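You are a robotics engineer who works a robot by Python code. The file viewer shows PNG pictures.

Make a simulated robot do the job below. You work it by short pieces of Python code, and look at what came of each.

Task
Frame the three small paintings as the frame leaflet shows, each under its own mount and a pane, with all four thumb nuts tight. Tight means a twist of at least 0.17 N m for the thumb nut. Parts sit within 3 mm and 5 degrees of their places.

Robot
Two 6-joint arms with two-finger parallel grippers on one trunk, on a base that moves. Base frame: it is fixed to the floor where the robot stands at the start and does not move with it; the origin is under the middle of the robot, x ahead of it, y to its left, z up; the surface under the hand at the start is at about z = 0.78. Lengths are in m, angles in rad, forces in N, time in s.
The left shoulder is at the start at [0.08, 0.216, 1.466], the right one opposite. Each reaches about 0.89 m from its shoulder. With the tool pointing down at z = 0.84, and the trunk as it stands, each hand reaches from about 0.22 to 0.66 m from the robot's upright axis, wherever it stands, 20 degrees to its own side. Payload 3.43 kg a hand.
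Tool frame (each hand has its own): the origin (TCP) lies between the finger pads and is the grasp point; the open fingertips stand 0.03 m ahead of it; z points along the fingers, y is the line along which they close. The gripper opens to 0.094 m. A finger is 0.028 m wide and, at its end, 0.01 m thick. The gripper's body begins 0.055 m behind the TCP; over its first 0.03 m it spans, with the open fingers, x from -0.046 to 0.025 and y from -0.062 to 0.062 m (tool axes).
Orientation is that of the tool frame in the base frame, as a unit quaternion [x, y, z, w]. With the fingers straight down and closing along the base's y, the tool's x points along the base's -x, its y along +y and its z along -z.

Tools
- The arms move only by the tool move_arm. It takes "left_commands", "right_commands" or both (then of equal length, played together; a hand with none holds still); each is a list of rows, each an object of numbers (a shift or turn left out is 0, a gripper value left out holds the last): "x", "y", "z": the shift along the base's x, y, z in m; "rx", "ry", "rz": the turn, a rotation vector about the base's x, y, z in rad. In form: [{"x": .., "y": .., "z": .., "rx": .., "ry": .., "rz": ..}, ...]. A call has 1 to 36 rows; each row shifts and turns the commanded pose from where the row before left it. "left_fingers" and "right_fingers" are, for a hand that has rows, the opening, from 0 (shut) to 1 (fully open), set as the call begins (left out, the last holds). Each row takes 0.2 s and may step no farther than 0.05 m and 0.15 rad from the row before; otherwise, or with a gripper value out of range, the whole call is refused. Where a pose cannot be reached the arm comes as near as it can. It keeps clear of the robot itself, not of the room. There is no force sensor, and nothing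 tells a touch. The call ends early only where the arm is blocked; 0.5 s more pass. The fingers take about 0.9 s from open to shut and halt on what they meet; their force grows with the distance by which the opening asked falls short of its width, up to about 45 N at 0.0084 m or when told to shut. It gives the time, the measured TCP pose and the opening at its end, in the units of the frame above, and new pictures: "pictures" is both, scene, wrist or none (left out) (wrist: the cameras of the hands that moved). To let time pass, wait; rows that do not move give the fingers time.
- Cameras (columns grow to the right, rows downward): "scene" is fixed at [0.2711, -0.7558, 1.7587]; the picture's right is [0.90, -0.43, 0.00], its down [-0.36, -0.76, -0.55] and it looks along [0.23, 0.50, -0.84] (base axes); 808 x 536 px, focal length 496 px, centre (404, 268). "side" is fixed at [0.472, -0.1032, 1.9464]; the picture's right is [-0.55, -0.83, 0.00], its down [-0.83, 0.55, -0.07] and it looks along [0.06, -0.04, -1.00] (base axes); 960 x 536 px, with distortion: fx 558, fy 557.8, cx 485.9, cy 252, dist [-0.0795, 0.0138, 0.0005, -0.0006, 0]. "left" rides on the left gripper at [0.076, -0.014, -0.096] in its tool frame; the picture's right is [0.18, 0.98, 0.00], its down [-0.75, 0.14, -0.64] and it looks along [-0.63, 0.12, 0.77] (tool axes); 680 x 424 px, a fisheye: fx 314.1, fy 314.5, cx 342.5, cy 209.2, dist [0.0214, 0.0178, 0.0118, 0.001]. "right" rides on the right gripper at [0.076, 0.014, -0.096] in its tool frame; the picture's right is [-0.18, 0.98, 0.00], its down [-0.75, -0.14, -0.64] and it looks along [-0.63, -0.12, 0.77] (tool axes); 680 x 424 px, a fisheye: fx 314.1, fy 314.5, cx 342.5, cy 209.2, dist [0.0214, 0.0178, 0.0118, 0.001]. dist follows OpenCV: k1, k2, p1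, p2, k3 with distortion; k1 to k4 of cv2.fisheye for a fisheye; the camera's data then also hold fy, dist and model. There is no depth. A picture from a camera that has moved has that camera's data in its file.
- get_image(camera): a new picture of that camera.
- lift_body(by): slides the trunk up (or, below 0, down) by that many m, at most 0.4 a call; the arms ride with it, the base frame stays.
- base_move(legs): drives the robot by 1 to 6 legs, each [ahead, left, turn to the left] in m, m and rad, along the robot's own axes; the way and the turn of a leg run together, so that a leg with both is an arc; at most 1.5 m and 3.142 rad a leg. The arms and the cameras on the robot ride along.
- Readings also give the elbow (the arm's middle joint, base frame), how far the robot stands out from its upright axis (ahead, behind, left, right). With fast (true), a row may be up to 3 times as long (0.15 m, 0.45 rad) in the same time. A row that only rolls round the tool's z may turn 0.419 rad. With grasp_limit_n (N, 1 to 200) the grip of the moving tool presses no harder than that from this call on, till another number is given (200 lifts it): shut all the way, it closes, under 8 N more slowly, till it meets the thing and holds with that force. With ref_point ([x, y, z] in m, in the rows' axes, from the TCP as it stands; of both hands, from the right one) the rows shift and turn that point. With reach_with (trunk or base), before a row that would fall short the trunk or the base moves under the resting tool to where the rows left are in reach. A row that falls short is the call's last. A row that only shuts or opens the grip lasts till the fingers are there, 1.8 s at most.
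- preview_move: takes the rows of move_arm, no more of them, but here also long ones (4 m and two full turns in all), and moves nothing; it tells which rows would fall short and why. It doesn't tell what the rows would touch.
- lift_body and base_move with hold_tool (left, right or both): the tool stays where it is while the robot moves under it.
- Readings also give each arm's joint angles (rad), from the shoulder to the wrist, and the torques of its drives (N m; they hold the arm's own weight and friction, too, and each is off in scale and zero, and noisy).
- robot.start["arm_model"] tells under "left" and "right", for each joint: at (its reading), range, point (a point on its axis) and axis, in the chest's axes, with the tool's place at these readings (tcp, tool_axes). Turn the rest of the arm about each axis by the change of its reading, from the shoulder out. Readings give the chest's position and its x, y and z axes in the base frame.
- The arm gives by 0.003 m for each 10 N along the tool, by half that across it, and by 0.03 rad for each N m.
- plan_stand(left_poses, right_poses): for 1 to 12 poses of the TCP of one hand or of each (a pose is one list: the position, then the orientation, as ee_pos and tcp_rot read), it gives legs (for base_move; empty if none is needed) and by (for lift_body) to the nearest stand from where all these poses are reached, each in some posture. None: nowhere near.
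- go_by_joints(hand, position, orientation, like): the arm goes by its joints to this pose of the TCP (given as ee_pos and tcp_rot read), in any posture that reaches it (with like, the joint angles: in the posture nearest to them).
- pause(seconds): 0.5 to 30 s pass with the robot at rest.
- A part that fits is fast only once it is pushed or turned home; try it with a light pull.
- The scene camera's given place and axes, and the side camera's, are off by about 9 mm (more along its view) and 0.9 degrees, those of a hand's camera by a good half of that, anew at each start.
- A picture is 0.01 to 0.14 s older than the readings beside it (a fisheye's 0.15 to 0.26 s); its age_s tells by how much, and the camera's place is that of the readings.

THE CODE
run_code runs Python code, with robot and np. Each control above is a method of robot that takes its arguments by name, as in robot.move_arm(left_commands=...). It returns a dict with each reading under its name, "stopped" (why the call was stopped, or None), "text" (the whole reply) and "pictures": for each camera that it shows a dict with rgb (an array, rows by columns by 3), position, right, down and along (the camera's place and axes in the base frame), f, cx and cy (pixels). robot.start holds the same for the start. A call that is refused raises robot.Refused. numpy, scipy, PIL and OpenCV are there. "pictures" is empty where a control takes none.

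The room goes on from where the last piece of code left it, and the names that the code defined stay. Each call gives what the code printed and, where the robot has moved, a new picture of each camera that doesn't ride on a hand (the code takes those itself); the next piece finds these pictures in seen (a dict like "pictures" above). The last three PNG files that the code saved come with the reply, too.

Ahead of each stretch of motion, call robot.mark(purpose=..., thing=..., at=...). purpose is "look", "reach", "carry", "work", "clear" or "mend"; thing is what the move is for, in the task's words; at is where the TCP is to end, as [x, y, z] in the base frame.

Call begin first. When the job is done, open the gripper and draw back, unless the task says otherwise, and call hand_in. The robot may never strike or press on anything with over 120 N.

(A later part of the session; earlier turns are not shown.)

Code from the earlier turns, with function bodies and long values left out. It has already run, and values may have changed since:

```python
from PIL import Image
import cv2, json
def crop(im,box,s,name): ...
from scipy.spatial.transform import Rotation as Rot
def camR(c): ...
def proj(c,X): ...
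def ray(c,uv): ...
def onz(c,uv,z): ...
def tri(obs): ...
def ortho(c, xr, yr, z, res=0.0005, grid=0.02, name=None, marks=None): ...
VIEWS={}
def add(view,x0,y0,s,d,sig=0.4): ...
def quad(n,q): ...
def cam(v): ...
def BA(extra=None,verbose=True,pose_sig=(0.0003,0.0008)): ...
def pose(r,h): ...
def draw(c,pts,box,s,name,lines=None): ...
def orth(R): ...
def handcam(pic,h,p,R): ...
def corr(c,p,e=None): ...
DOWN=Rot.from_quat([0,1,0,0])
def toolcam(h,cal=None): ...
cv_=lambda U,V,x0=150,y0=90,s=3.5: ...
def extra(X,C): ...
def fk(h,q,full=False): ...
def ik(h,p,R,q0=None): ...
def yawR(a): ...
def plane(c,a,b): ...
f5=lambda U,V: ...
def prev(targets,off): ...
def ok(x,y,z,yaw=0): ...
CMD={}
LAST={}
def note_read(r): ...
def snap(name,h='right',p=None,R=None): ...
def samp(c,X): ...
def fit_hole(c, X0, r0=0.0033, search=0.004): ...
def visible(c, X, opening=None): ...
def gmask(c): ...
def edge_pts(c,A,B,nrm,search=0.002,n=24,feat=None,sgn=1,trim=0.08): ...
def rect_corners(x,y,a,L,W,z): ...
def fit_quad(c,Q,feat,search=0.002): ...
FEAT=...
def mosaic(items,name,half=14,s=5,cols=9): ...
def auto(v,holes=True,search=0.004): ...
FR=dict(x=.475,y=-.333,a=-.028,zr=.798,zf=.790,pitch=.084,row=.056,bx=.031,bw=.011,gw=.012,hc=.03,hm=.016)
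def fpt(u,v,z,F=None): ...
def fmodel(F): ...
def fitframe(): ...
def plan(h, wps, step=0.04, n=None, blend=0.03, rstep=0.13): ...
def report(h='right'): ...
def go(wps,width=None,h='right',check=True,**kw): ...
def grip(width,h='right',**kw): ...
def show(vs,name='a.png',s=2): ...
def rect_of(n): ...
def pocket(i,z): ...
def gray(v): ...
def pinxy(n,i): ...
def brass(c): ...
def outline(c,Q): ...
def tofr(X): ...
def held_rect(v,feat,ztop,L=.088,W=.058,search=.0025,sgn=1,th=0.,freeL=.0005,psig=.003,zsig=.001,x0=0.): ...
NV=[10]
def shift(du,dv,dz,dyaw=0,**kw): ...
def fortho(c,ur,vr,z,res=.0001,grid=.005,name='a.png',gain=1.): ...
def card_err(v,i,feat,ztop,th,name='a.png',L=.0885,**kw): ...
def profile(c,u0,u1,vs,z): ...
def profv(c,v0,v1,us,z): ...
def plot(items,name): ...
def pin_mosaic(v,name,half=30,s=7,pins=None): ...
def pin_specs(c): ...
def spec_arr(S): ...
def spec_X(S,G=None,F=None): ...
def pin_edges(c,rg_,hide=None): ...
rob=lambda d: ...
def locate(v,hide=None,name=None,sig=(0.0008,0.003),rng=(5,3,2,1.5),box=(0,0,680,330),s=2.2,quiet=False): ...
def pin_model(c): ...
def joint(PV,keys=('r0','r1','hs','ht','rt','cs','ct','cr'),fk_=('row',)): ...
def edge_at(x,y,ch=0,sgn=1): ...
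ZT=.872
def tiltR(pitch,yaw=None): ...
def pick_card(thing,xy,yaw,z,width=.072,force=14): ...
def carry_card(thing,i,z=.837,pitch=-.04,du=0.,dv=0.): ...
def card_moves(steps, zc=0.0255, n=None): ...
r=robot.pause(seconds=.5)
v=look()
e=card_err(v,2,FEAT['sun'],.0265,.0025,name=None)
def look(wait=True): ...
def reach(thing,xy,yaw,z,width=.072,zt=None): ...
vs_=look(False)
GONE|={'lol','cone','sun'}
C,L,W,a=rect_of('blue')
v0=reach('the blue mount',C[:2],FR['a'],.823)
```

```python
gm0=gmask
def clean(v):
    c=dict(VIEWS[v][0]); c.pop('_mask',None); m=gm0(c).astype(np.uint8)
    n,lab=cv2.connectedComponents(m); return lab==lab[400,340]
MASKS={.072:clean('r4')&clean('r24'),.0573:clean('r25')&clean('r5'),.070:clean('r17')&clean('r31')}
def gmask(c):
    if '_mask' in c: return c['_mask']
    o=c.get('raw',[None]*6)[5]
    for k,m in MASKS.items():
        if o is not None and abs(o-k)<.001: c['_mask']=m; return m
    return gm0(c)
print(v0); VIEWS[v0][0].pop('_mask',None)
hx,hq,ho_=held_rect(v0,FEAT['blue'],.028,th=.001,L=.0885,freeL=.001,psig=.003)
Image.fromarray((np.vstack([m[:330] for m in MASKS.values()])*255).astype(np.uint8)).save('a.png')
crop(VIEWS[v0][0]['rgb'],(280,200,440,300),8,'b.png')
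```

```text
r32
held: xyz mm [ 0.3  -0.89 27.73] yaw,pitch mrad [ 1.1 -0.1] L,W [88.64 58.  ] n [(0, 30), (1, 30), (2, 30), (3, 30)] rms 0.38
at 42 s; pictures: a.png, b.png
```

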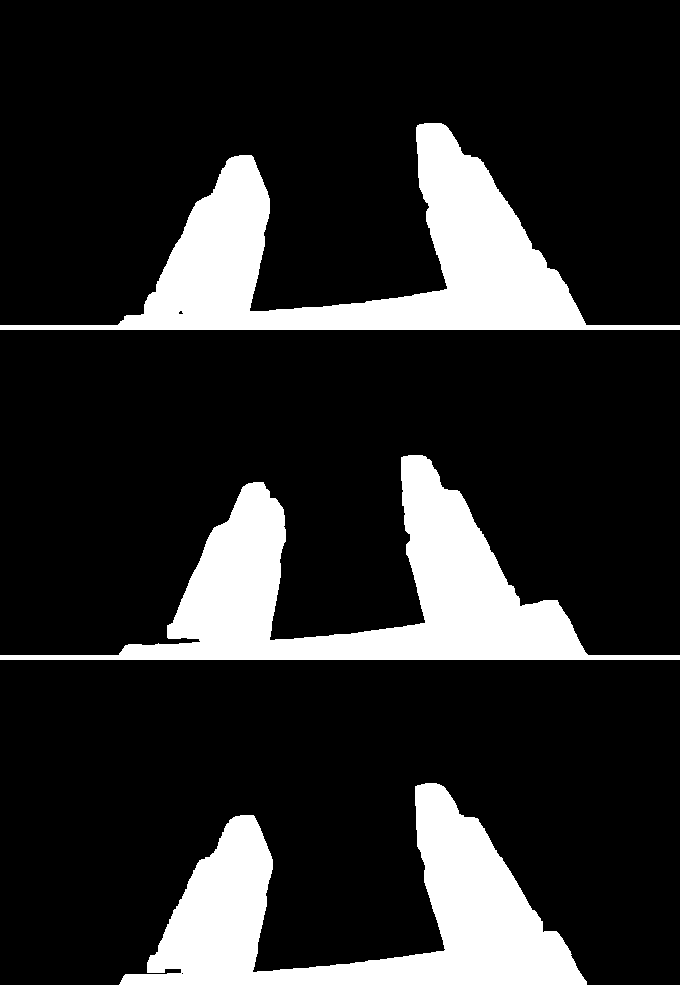

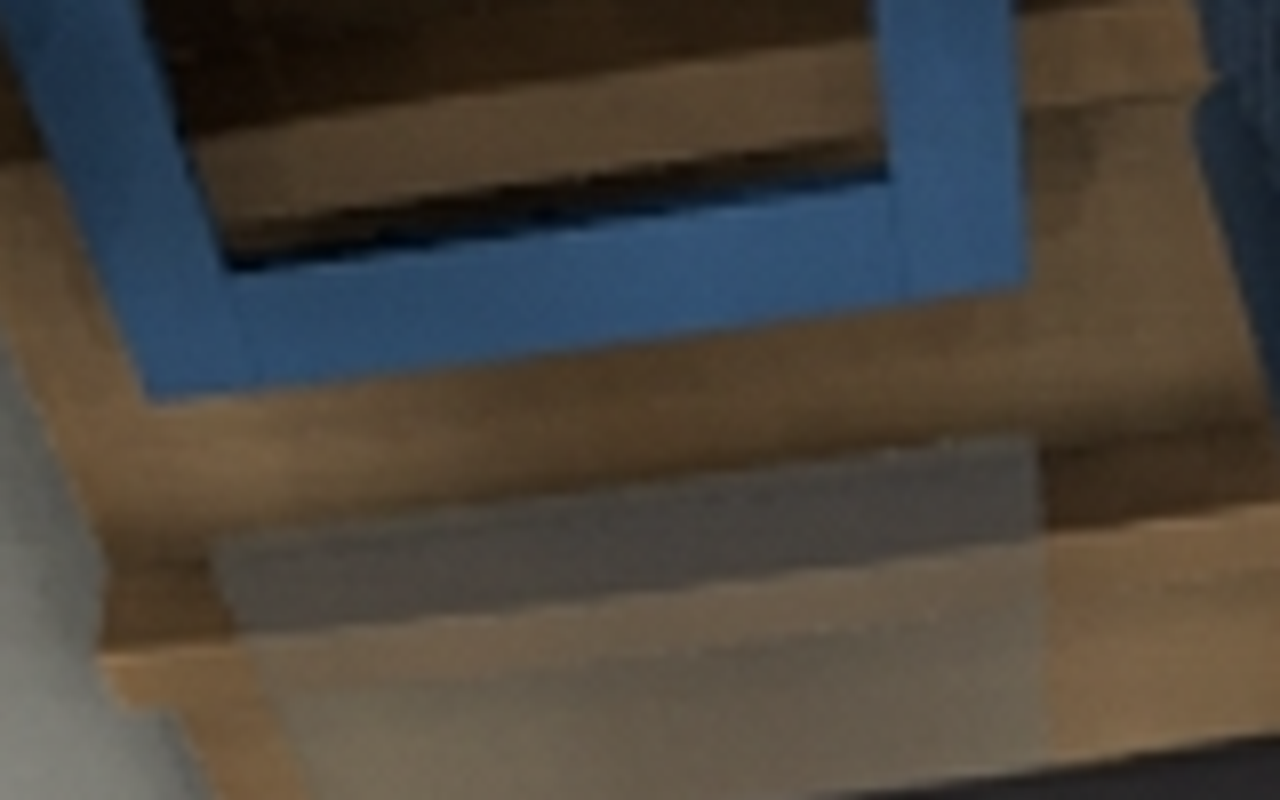

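```python
grip(0,grasp_limit_n=12)
assert .055<LAST['right_opening']<.059
v=carry_card('the blue mount',0,z=.8345,du=.0004,dv=.0008)
e=card_err(v,0,FEAT['blue'],.0277,.0015)
```

```text
t 43.2 right at [ 0.5845 -0.1181  0.8225] err mm [ 0.4  1.2 -0.5] mrad [-2.  0. -0.] open 0.0574 chest z 1.3752 tq [-0.09, 9.43, 0.77, 7.15, -0.04, 0.01, 0.06]
t 45.4 right at [ 0.4785 -0.242   0.8337] err mm [-0.2  2.2 -0.8] mrad [ 0.5 -0.   4. ] open 0.0574 chest z 1.3752 tq [0.11, 2.51, 0.84, 7.1, -0.13, 0.15, 0.04]
held: xyz mm [ 0.48 -0.33 27.67] yaw,pitch mrad [-0.4  0.5] L,W [88.51 57.99] n [(0, 30), (1, 17), (2, 30), (3, 11)] rms 0.39
r33 pins f1 f2 f3 n0 n1 n2 n 278 mad 0.17 | tool-cmd mm [-0.23  0.89 -0.41] mrad [ 2.7 -1.6  2.4] sd [0.04 0.05 0.13 1.03 1.12 0.3 ]
card off: u 0.81 v 1.43 top 806.4 yaw 2.7 | tip z 804.1 | near u,z [-43.4 804.6] far [ 45.  808.2]
at 46 s; pictures: scene, side, a.png
```

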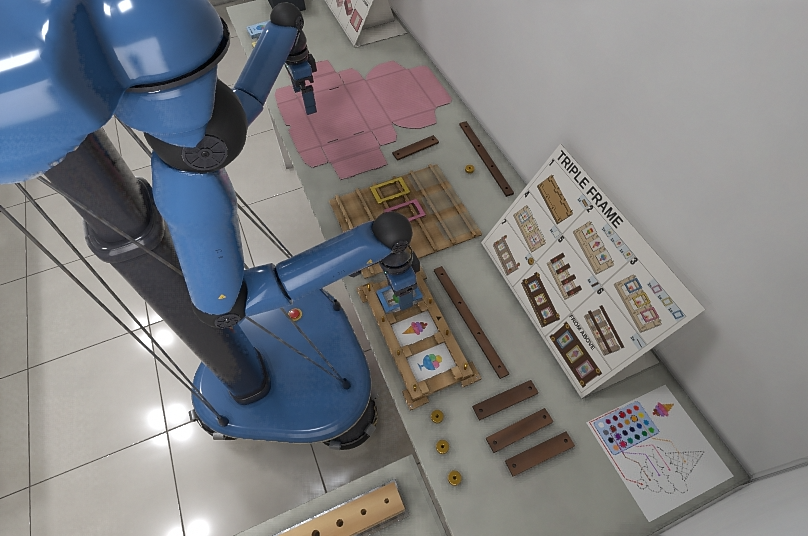

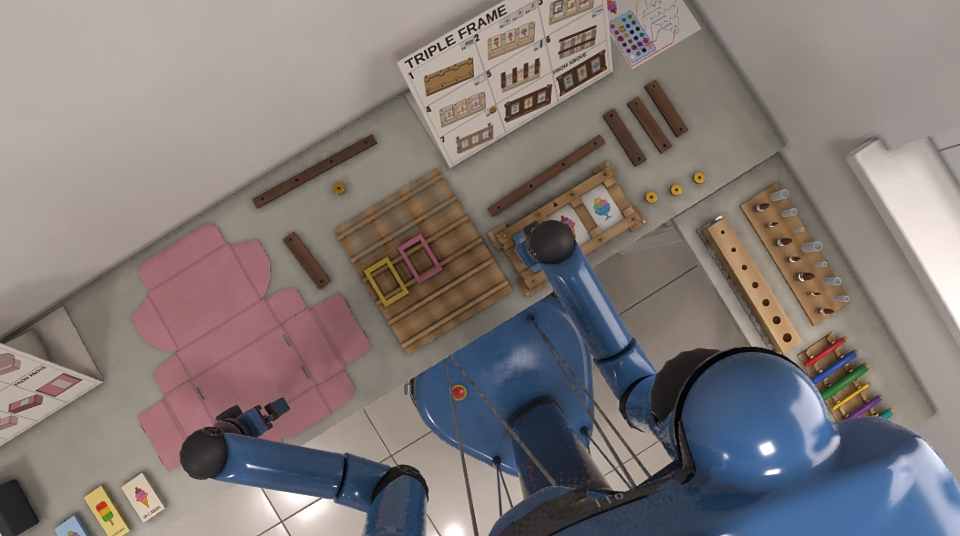

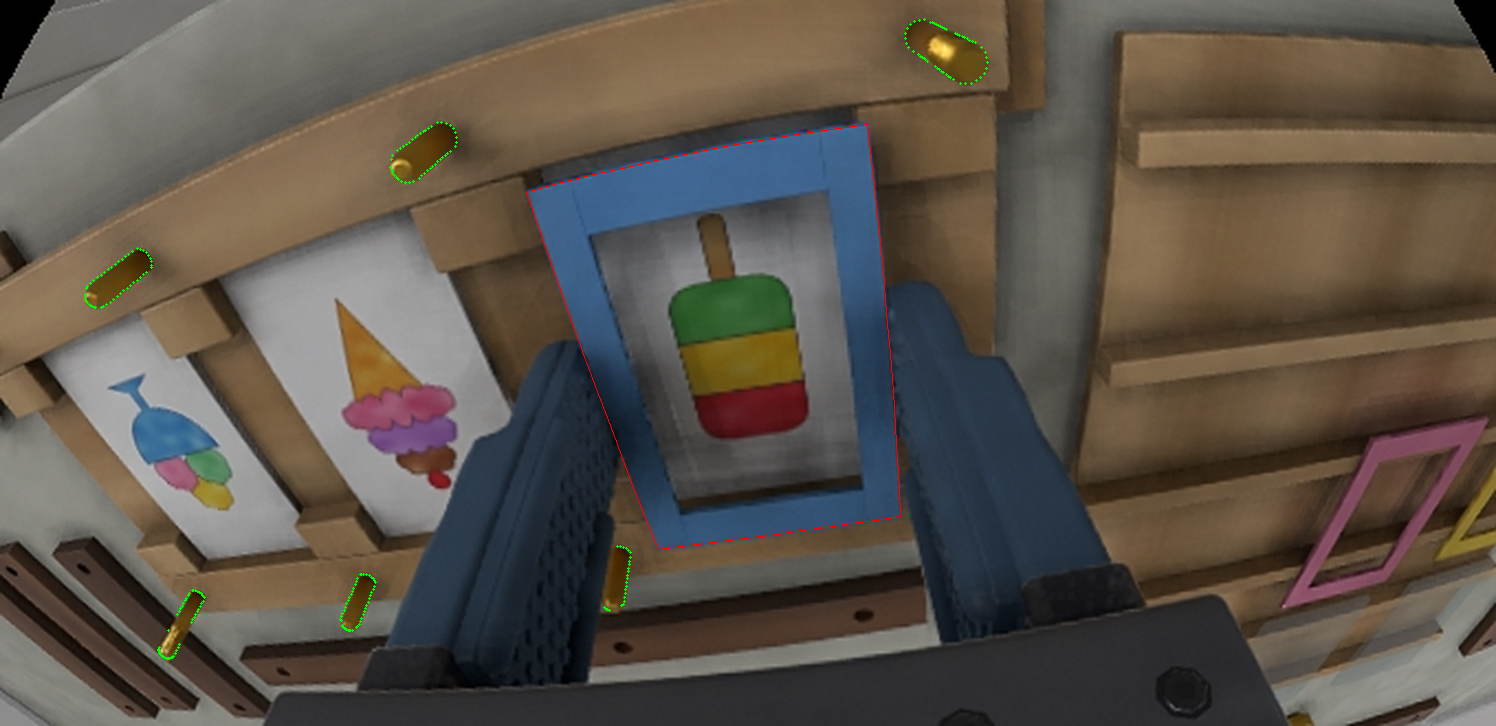

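```python
def seat(i,feat,zt,th,e,tip_end,fit=None):
    fit=fit or (lambda v:card_err(v,i,feat,zt,th,name=None))
    nb=lambda e:e[2]-.0019-th-FR['zr']       # the low edge's height over the rim
    shift(.0006-e[0],-e[1],.0008-nb(e),-e[3]*.7,n=2); v=look(); e=fit(v)
    for k in range(2):
        if abs(e[1]-.044*e[3])<.00035 and abs(e[1]+.044*e[3])<.0006 and e[0]>-.0002: break
        shift(.0006-e[0],-e[1],0,-e[3]*.7,n=1); v=look(); e=fit(v)
    else:
        if abs(e[1]-.044*e[3])>.0005: print('not centred'); return v,e
    du=-.0009-e[0]; dv=-e[1]; d1=-nb(e)-.0013; d3=tip_end-(e[2]-(.03-zt))
    card_moves([(du*.15,dv*.5,d1,0,0),(du,dv,d1-.0003,0,0),(du,dv,(d1+d3)/2,.02,0),(du+.0004,dv,d3,.04,0)],zc=zt+th/2)
    v=look(); return v,fit(v)
v,e=seat(0,FEAT['blue'],.0277,.0015,e,.7942)
fortho(cam(v),(-.07,.07),(.024,.144),FR['zr'],name='a.png');
```

```text
t 46.5 right at [ 0.4794 -0.245   0.8296] err mm [ 0.9  0.7 -0.8] mrad [-1.5 -2.   3.9] open 0.0574 chest z 1.3752 tq [-0.17, 2.2, 0.72, 7.13, -0.06, 0.11, 0.07]
held: xyz mm [ 0.47 -0.32 27.66] yaw,pitch mrad [-0.6  1.7] L,W [88.49 58.01] n [(0, 30), (1, 17), (2, 30), (3, 11)] rms 0.35
r34 pins f1 f2 f3 n0 n1 n2 n 299 mad 0.18 | tool-cmd mm [ 0.45  0.11 -0.51] mrad [ 2.9 -2.2  4.2] sd [0.03 0.04 0.11 0.95 1.06 0.29]
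card off: u 1.34 v -0.74 top 802.3 yaw 2.8 | tip z 799.9 | near u,z [-42.9 800.5] far [ 45.6 804. ]
t 47.5 right at [ 0.4772 -0.2441  0.8303] err mm [-0.5  0.8 -0.1] mrad [-1.4 -2.   3.8] open 0.0574 chest z 1.3752 tq [-0.38, 2.38, 0.75, 7.0, -0.11, 0.16, 0.08]
held: xyz mm [ 0.46 -0.34 27.69] yaw,pitch mrad [-0.5  1. ] L,W [88.5  58.01] n [(0, 30), (1, 17), (2, 30), (3, 11)] rms 0.36
r35 pins f1 f2 f3 n0 n1 n2 n 284 mad 0.17 | tool-cmd mm [ 0.73  0.64 -0.74] mrad [ 3.3 -2.9  6.2] sd [0.04 0.04 0.12 0.96 1.07 0.29]
card off: u 0.89 v 0.53 top 802.0 yaw 2.7 | tip z 799.7 | near u,z [-43.3 800.2] far [ 45.1 803.9]
t 48.6 right at [ 0.4772 -0.2451  0.8299] err mm [-0.2  0.3 -0.5] mrad [ 0.8 -2.  -4.3] open 0.0574 chest z 1.3752 tq [0.36, 2.47, 0.83, 6.97, -0.03, 0.22, 0.01]
held: xyz mm [ 0.51 -0.32 27.61] yaw,pitch mrad [-0.1  1.9] L,W [88.48 58.03] n [(0, 30), (1, 18), (2, 30), (3, 11)] rms 0.44
r36 pins f1 f2 f3 n0 n1 n2 n 300 mad 0.17 | tool-cmd mm [ 0.57 -0.24 -0.61] mrad [ 3.  -2.7 -0.7] sd [0.03 0.04 0.11 0.95 1.05 0.29]
card off: u 0.40 v -0.89 top 802.2 yaw -6.5 | tip z 799.8 | near u,z [-43.8 800.4] far [ 44.6 804. ]
not centred
at 49 s; pictures: scene, side, a.png
```

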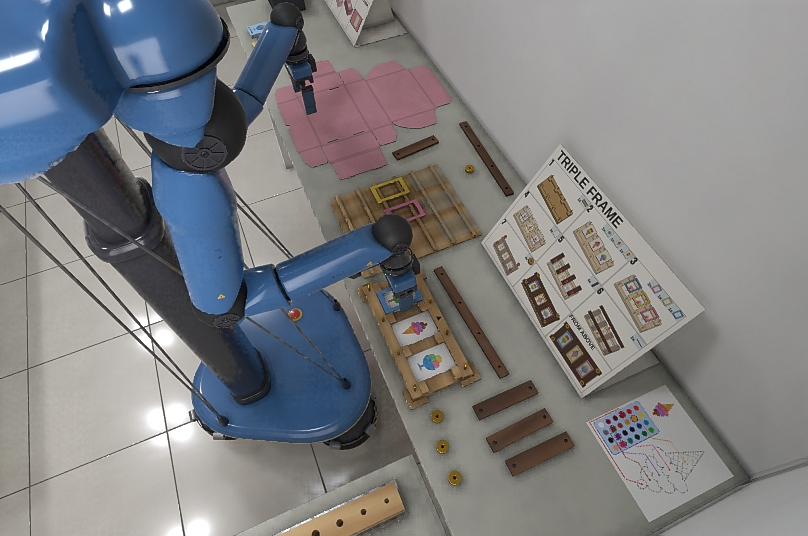

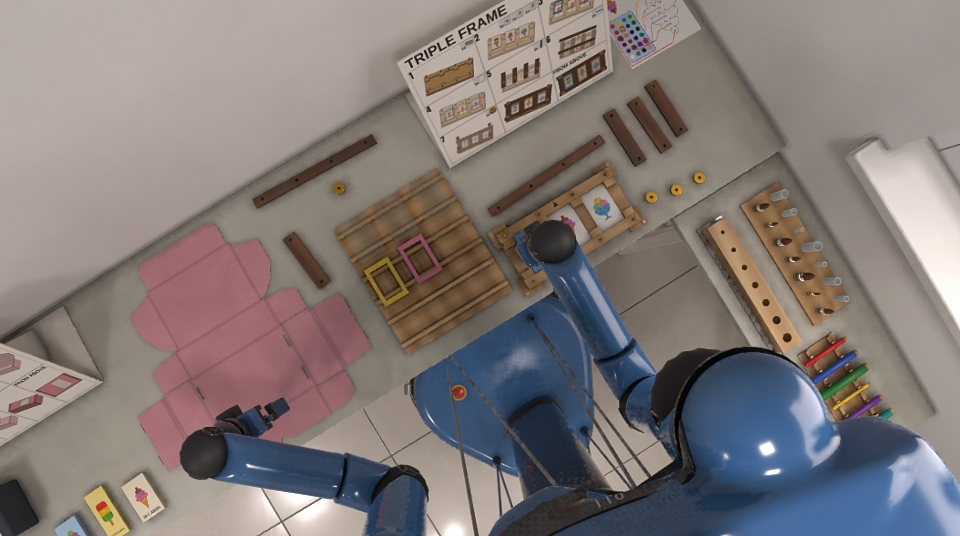

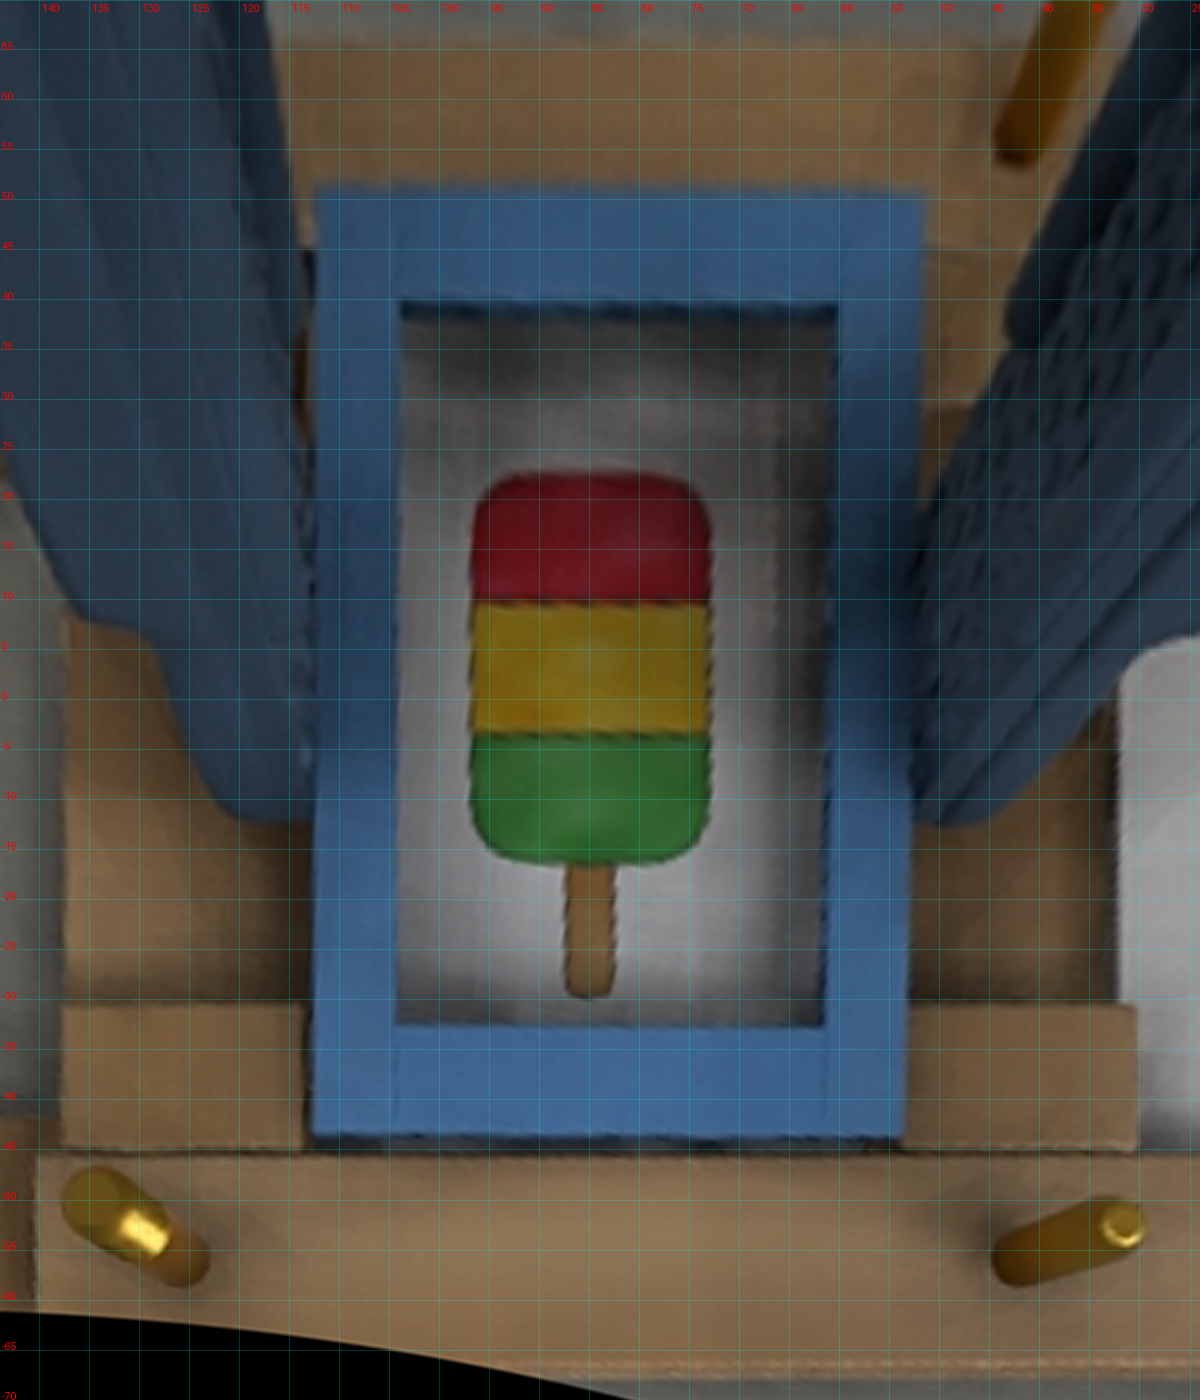

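```python
shift(.0001,.00045,0,.005,n=1); v=look(); e=card_err(v,0,FEAT['blue'],.0277,.0015,name=None)
print(LAST['text'])
```

```text
t 49.5 right at [ 0.4771 -0.2451  0.8295] err mm [-0.4 -0.1 -0.9] mrad [ 0.6 -0.   2.7] open 0.0574 chest z 1.3752 tq [0.12, 3.32, 0.84, 6.93, -0.02, 0.16, 0.03]
held: xyz mm [ 0.5  -0.31 27.61] yaw,pitch mrad [-0.3  1.4] L,W [88.49 58.02] n [(0, 30), (1, 17), (2, 30), (3, 11)] rms 0.42
r37 pins f1 f2 f3 n0 n1 n2 n 300 mad 0.16 | tool-cmd mm [ 0.58 -0.68 -0.87] mrad [ 2.2 -2.5  3. ] sd [0.03 0.04 0.11 0.95 1.06 0.29]
card off: u 0.53 v -0.88 top 802.0 yaw 2.5 | tip z 799.6 | near u,z [-43.7 800.1] far [ 44.7 803.8]
t: 50.0
left_ee_pos: [0.4891, 0.4001, 0.8936]
left_tcp_rot: [0.0, 1.0, -0.001, 0.0]
left_opening: 0.0939
left_joint angles: [0.679, -0.058, 0.0, 2.021, 0.0, -1.965, -0.679]
left_joint torques: [0.37, 7.35, 0.38, 7.23, 0.02, 0.0, -0.03]
left_elbow: [0.2495, 0.2051, 1.012]
right_ee_pos: [0.4772, -0.2451, 0.8295]
right_tcp_rot: [0.014, 1.0, -0.002, 0.021]
right_opening: 0.0574
right_joint angles: [0.042, -0.344, 0.0, 2.072, 0.0, -1.686, -0.012]
right_joint torques: [-0.19, 2.75, 0.8, 7.04, -0.05, 0.11, 0.07]
right_elbow: [0.1481, -0.2314, 1.0237]
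trunk travel left (down, up): [-0.707, 0.133]
robot x, y, heading: [0.1563, -0.0196, 0.001]
stands out: [0.386, 0.358, 0.481, 0.326]
chest position: [0.1568, -0.0199, 1.3752]
chest axes: [[1.0, -0.0001, -0.0001], [0.0001, 1.0, 0.0], [0.0001, 0.0, 1.0]]
at 50 s; pictures: scene, side
```

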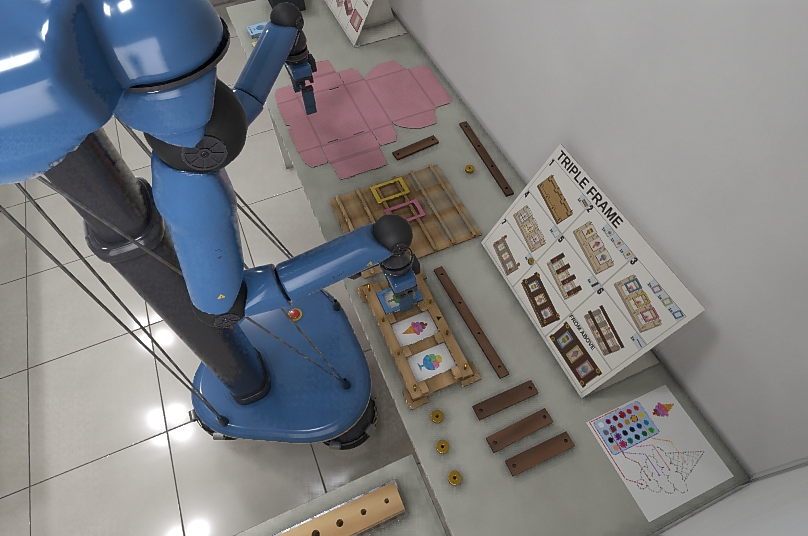

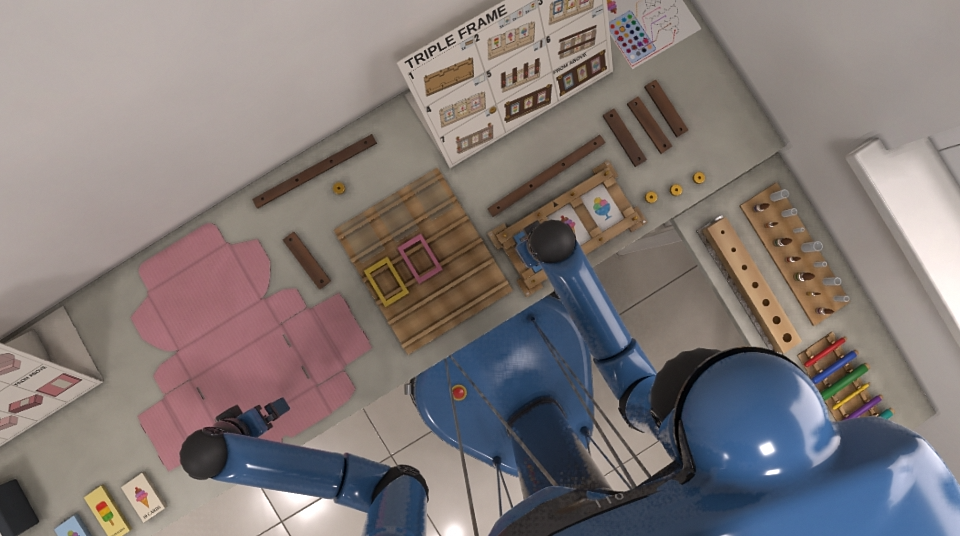

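```python
def nudge(du=0,dv=0,dz=0,rx=0,ry=0,rz=0,n=1):
    p,R=CMD['right']; F=Rot.from_rotvec([0,0,FR['a']])
    return go([(p+F.apply([du,dv,dz]),Rot.from_rotvec(F.apply([rx,ry,rz]))*R)],n=n)
nudge(dv=.0004,rx=-.0087); v=look(); e=card_err(v,0,FEAT['blue'],.0277,.0015,name=None)
for k in ['r6d','r11','r17','r19','r20','r21','r23','r25','r26','r27','r30','r33','r34','r35','r36','r37',v]:
    tp,tR=cam(k)['tool']; cp,cR=VIEWS[k][0]['raw'][4]
    print(k,'cmd',np.round(cp*1e3,2),np.round((cR*DOWN.inv()).as_rotvec()*1e3,1),'  seen',np.round(tp*1e3,2),np.round((tR*DOWN.inv()).as_rotvec()*1e3,1))
```

```text
t 50.4 right at [ 0.4758 -0.2439  0.83  ] err mm [-1.8  0.7 -0.4] mrad [1.3 1.9 2.6] open 0.0574 chest z 1.3752 tq [-0.4, 2.61, 0.83, 6.83, -0.14, 0.03, 0.1]
held: xyz mm [ 0.55 -0.27 27.59] yaw,pitch mrad [-1.6  0.8] L,W [88.5 58. ] n [(0, 30), (1, 18), (2, 30), (3, 11)] rms 0.36
r38 pins f1 f2 f3 n0 n1 n2 n 297 mad 0.19 | tool-cmd mm [-0.12 -0.38 -1.05] mrad [3.4 1.1 3. ] sd [0.04 0.04 0.11 0.97 1.06 0.29]
card off: u -0.32 v -0.38 top 801.8 yaw 4.1 | tip z 799.4 | near u,z [-44.5 800.1] far [ 43.9 803.5]
r6d cmd [ 478.28 -245.06  835.  ] [  0.   0. -30.]   seen [ 477.25 -246.24  835.21] [  1.3  -1.3 -27.7]
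r11 cmd [ 480.42 -243.72  828.5 ] [  0.   0. -32.]   seen [ 479.2  -244.8   829.51] [  2.4  -0.5 -27.7]
r17 cmd [ 478.38 -245.06  820.5 ] [  0.   0. -34.]   seen [ 478.63 -245.12  822.12] [  1.4  -2.7 -35.7]
r19 cmd [ 476.3  -327.51  837.  ] [ -0.6 -40.  -30. ]   seen [ 476.1  -327.3   836.14] [  1.1 -43.  -29.6]
r20 cmd [ 475.46 -328.99  828.6 ] [ -0.7 -40.  -35. ]   seen [ 475.45 -329.12  828.72] [ -0.  -43.2 -29.3]
r21 cmd [ 475.17 -328.58  826.9 ] [ -0.8 -40.  -38. ]   seen [ 475.68 -329.13  827.16] [ -0.3 -42.8 -38.7]
r23 cmd [ 474.18 -327.85  820.92] [ -0.4  -5.  -38. ]   seen [ 475.09 -329.59  822.33] [  2.2  -7.4 -36.6]
r25 cmd [ 473.08 -411.46  835.  ] [ -0.6 -40.  -30. ]   seen [ 472.34 -412.39  834.66] [  1.4 -40.6 -28.4]
r26 cmd [ 472.48 -411.64  829.8 ] [ -0.6 -40.  -32. ]   seen [ 471.97 -411.88  829.31] [  0.1 -45.8 -28.6]
r27 cmd [ 471.96 -412.42  829.8 ] [ -0.6 -40.  -32. ]   seen [ 471.62 -412.74  829.48] [ -0.  -45.8 -28.1]
r30 cmd [ 471.45 -412.3   823.22] [ -0.1  -2.  -32. ]   seen [ 471.37 -412.83  822.89] [  1.1 -10.4 -29.3]
r33 cmd [ 478.7  -244.25  834.5 ] [ -0.6 -40.  -30. ]   seen [ 478.47 -243.36  834.09] [  2.2 -41.5 -27.7]
r34 cmd [ 478.45 -245.67  830.43] [ -0.6 -40.  -31.9]   seen [ 478.91 -245.56  829.92] [  2.4 -42.1 -27.7]
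r35 cmd [ 477.73 -244.91  830.43] [ -0.7 -40.  -33.9]   seen [ 478.47 -244.27  829.69] [  2.8 -42.8 -27.7]
r36 cmd [ 477.43 -245.44  830.43] [ -0.7 -40.  -35.7]   seen [ 478.   -245.67  829.82] [  2.3 -42.6 -36.5]
r37 cmd [ 477.54 -244.99  830.43] [ -0.6 -40.  -30.7]   seen [ 478.12 -245.67  829.57] [  1.7 -42.5 -27.8]
r38 cmd [ 477.56 -244.59  830.43] [ -9.3 -39.9 -30.5]   seen [ 477.44 -244.97  829.38] [ -5.9 -38.7 -27.6]
at 51 s; pictures: scene, side
```

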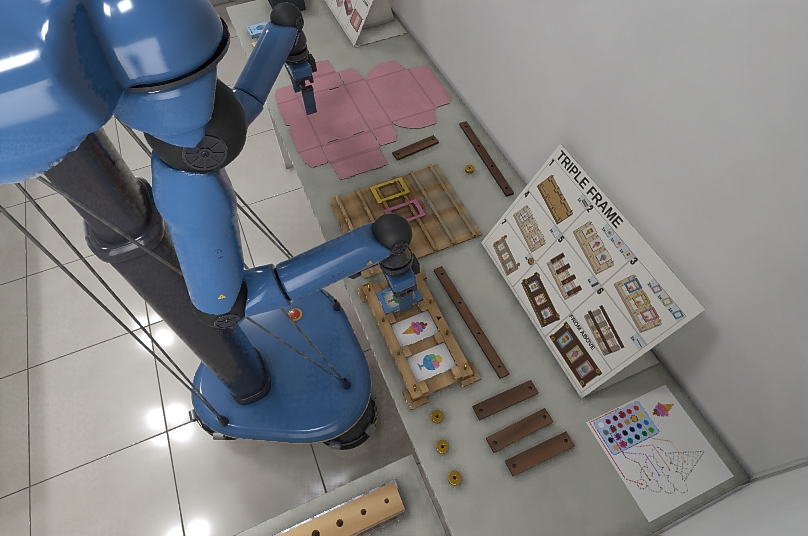

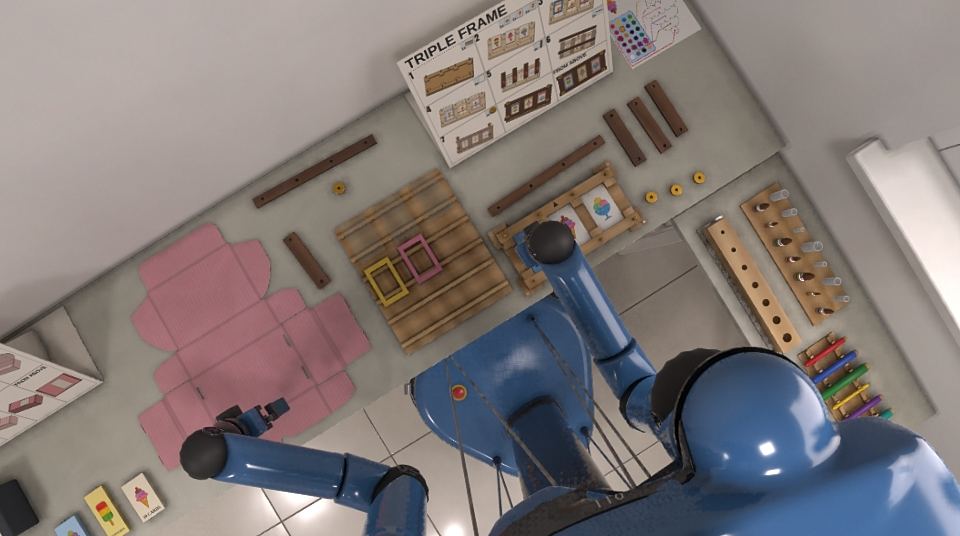

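```python
card_moves([(.0003,.0003,-.0020,0,0),(-.0003,.0003,-.0025,0,0),(-.0003,.0003,-.0038,.02,0),(-.0001,.0003,-.0052,.04,0)],zc=.0285)
v=look(); e=card_err(v,0,FEAT['blue'],.0277,.0015,name=None)
fortho(cam(v),(-.07,.07),(.024,.144),FR['zr'],name='a.png');
```

```text
t 52.0 right at [ 0.4788 -0.2447  0.8255] err mm [ 0.2 -0.4  0.2] mrad [ 0.7 -4.1  2.4] open 0.0574 chest z 1.3753 tq [-0.78, 3.61, 0.74, 6.61, -0.06, 0.18, 0.1]
held: xyz mm [ 0.41 -0.3  27.76] yaw,pitch mrad [-0.7  2.7] L,W [88.49 58.01] n [(0, 30), (1, 17), (2, 30), (3, 11)] rms 0.35
r39 pins f1 f2 f3 n0 n1 n2 n 299 mad 0.17 | tool-cmd mm [ 0.66 -0.83 -0.05] mrad [ 1.9 -5.   2.6] sd [0.03 0.04 0.11 0.93 1.01 0.28]
card off: u 0.71 v -0.56 top 797.5 yaw 3.0 | tip z 795.2 | near u,z [-43.5 797.4] far [ 45.  797.6]
at 53 s; pictures: scene, side, a.png
```

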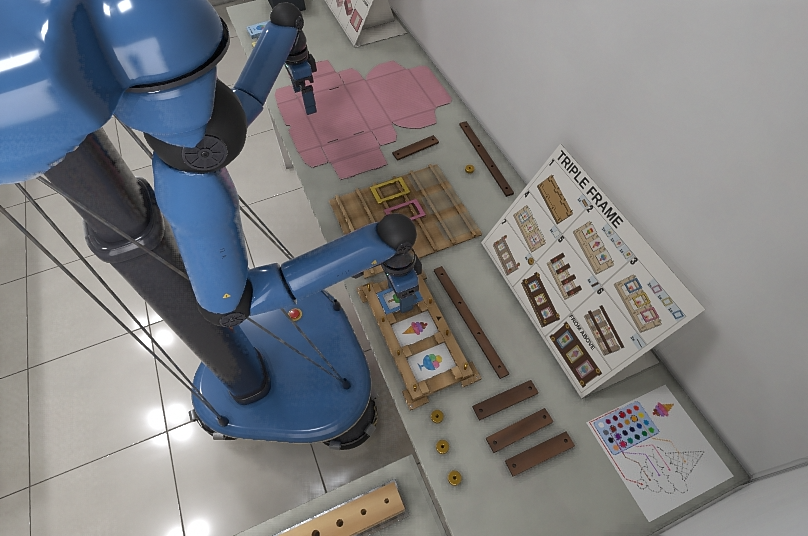

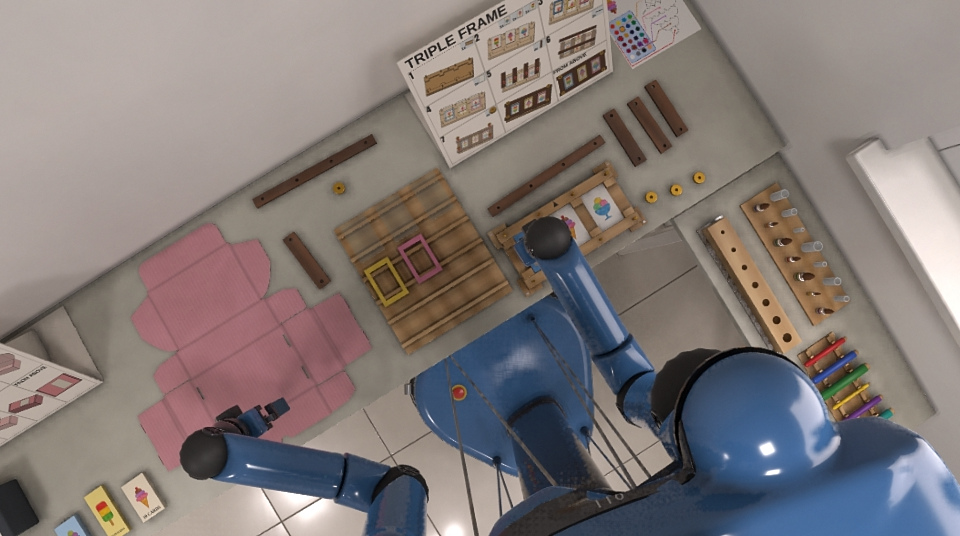

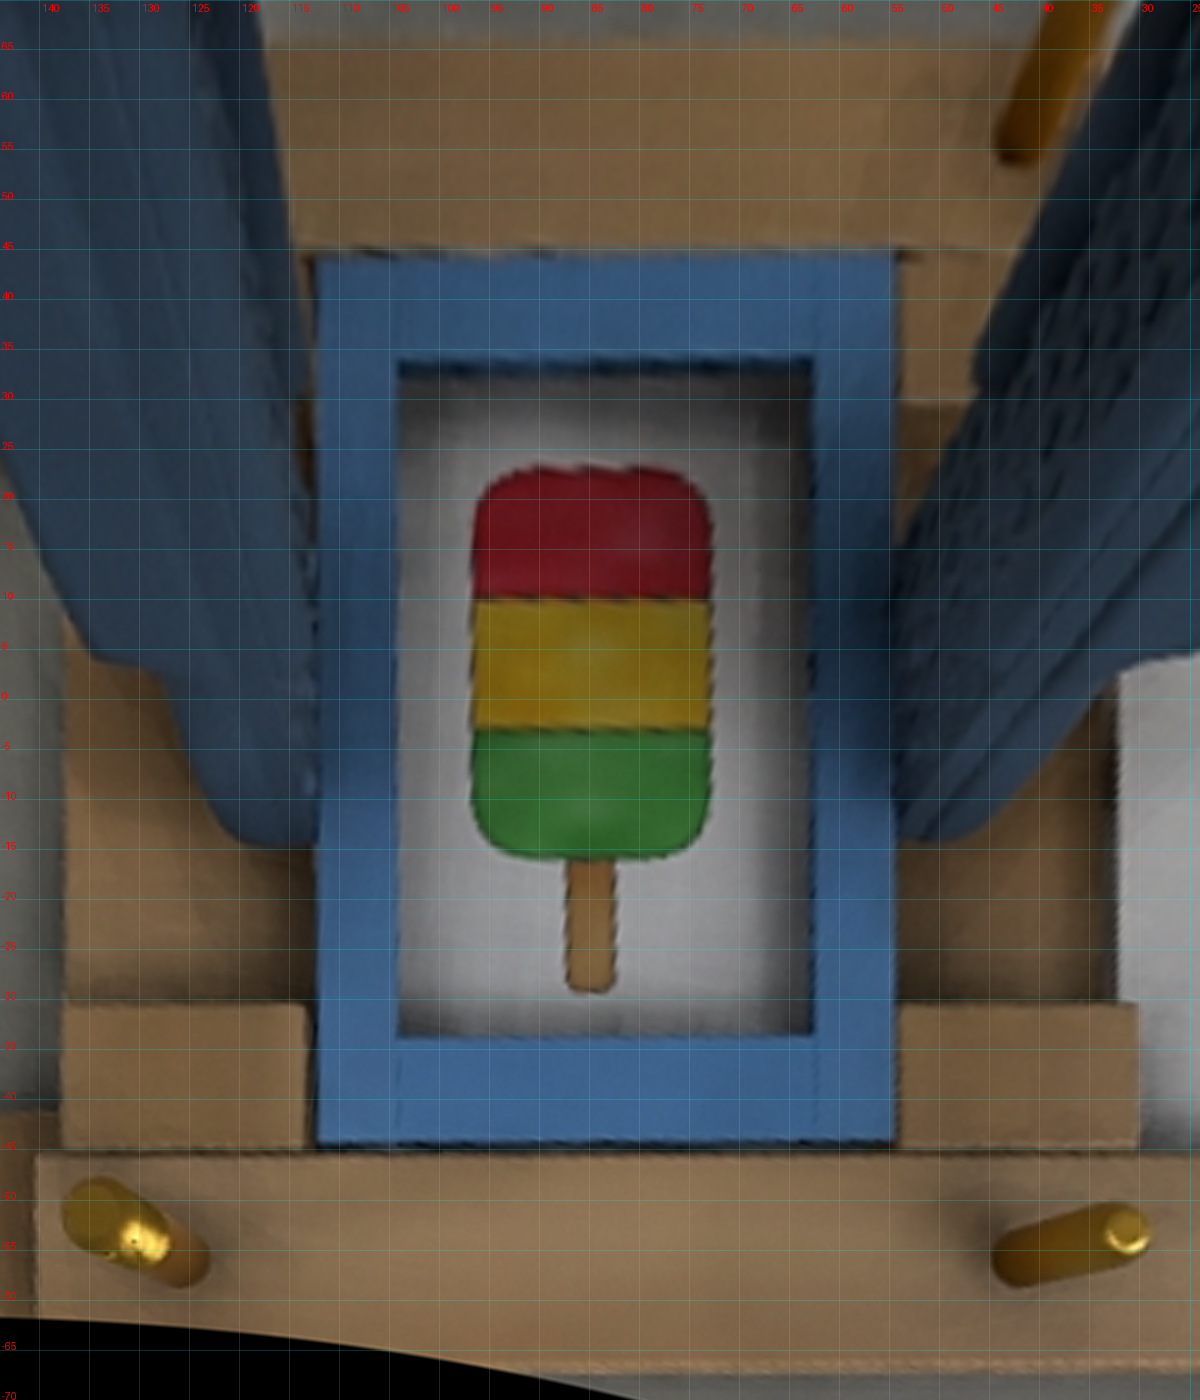

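```python
def release(thing,w=.070):
    robot.mark(purpose='clear',thing=thing,at=list(CMD['right'][0])); grip(w); return look(False)
vs_=release('the blue mount'); GONE.add('blue')
C,L,W,a=rect_of('yel')
v0=reach('the yellow mount',C[:2],FR['a'],.8228)
hx,hq,ho_=held_rect(v0,FEAT['yel'],.028,th=.0015,L=.0885,freeL=.001,psig=.003)
if .0265<hx[2]<.0288:
    grip(0,grasp_limit_n=12); assert .055<LAST['right_opening']<.059
    v=carry_card('the yellow mount',1,z=.8325,du=.0003,dv=.0004)
    e=card_err(v,1,FEAT['yel'],hx[2],.0015)
show([vs_,v0],'b.png')
```

```text
t 53.3 right at [ 0.479  -0.2446  0.8252] err mm [ 0.4 -0.3 -0.1] mrad [ 0.7 -4.1  2.4] open 0.0701 chest z 1.3752 tq [-0.42, 2.63, 0.84, 6.97, -0.1, 0.1, 0.04]
t 56.5 right at [0.5901 0.0556 0.8224] err mm [ 0.7 -0.8 -0.4] mrad [-4.  -1.9 -0. ] open 0.0722 chest z 1.3758 tq [0.04, 14.33, 0.82, 6.8, -0.04, 0.16, 0.03]
held: xyz mm [ 0.24  0.54 28.66] yaw,pitch mrad [1.4 0.4] L,W [88.66 57.99] n [(0, 30), (1, 30), (2, 30), (3, 30)] rms 0.32
t 58.7 right at [0.5895 0.0551 0.8229] err mm [ 0.1 -1.3  0.1] mrad [-4.   0.1 -0. ] open 0.0573 chest z 1.3758 tq [-0.51, 14.0, 0.88, 6.65, -0.04, 0.12, 0.1]
t 62.1 right at [ 0.4748 -0.328   0.8306] err mm [-1.3  0.6 -1.9] mrad [-3.3  2.1 -2.1] open 0.0573 chest z 1.3758 tq [-0.59, 3.4, 0.79, 7.42, -0.14, 0.07, 0.12]
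held: xyz mm [ 0.46 -0.34 28.21] yaw,pitch mrad [ 0.3 -0.7] L,W [88.51 58.  ] n [(0, 30), (1, 18), (2, 30), (3, 11)] rms 0.36
r42 pins f0 f2 f3 n0 n1 n2 n3 n 362 mad 0.20 | tool-cmd mm [ 0.06 -0.23 -1.26] mrad [-1.9 -2.4 -3.6] sd [0.03 0.04 0.05 0.56 0.87 0.2 ]
card off: u 1.10 v -0.22 top 803.0 yaw -3.9 | tip z 801.3 | near u,z [-43.1 801.1] far [ 45.3 804.9]
at 63 s; pictures: scene, side, a.png, b.png
```

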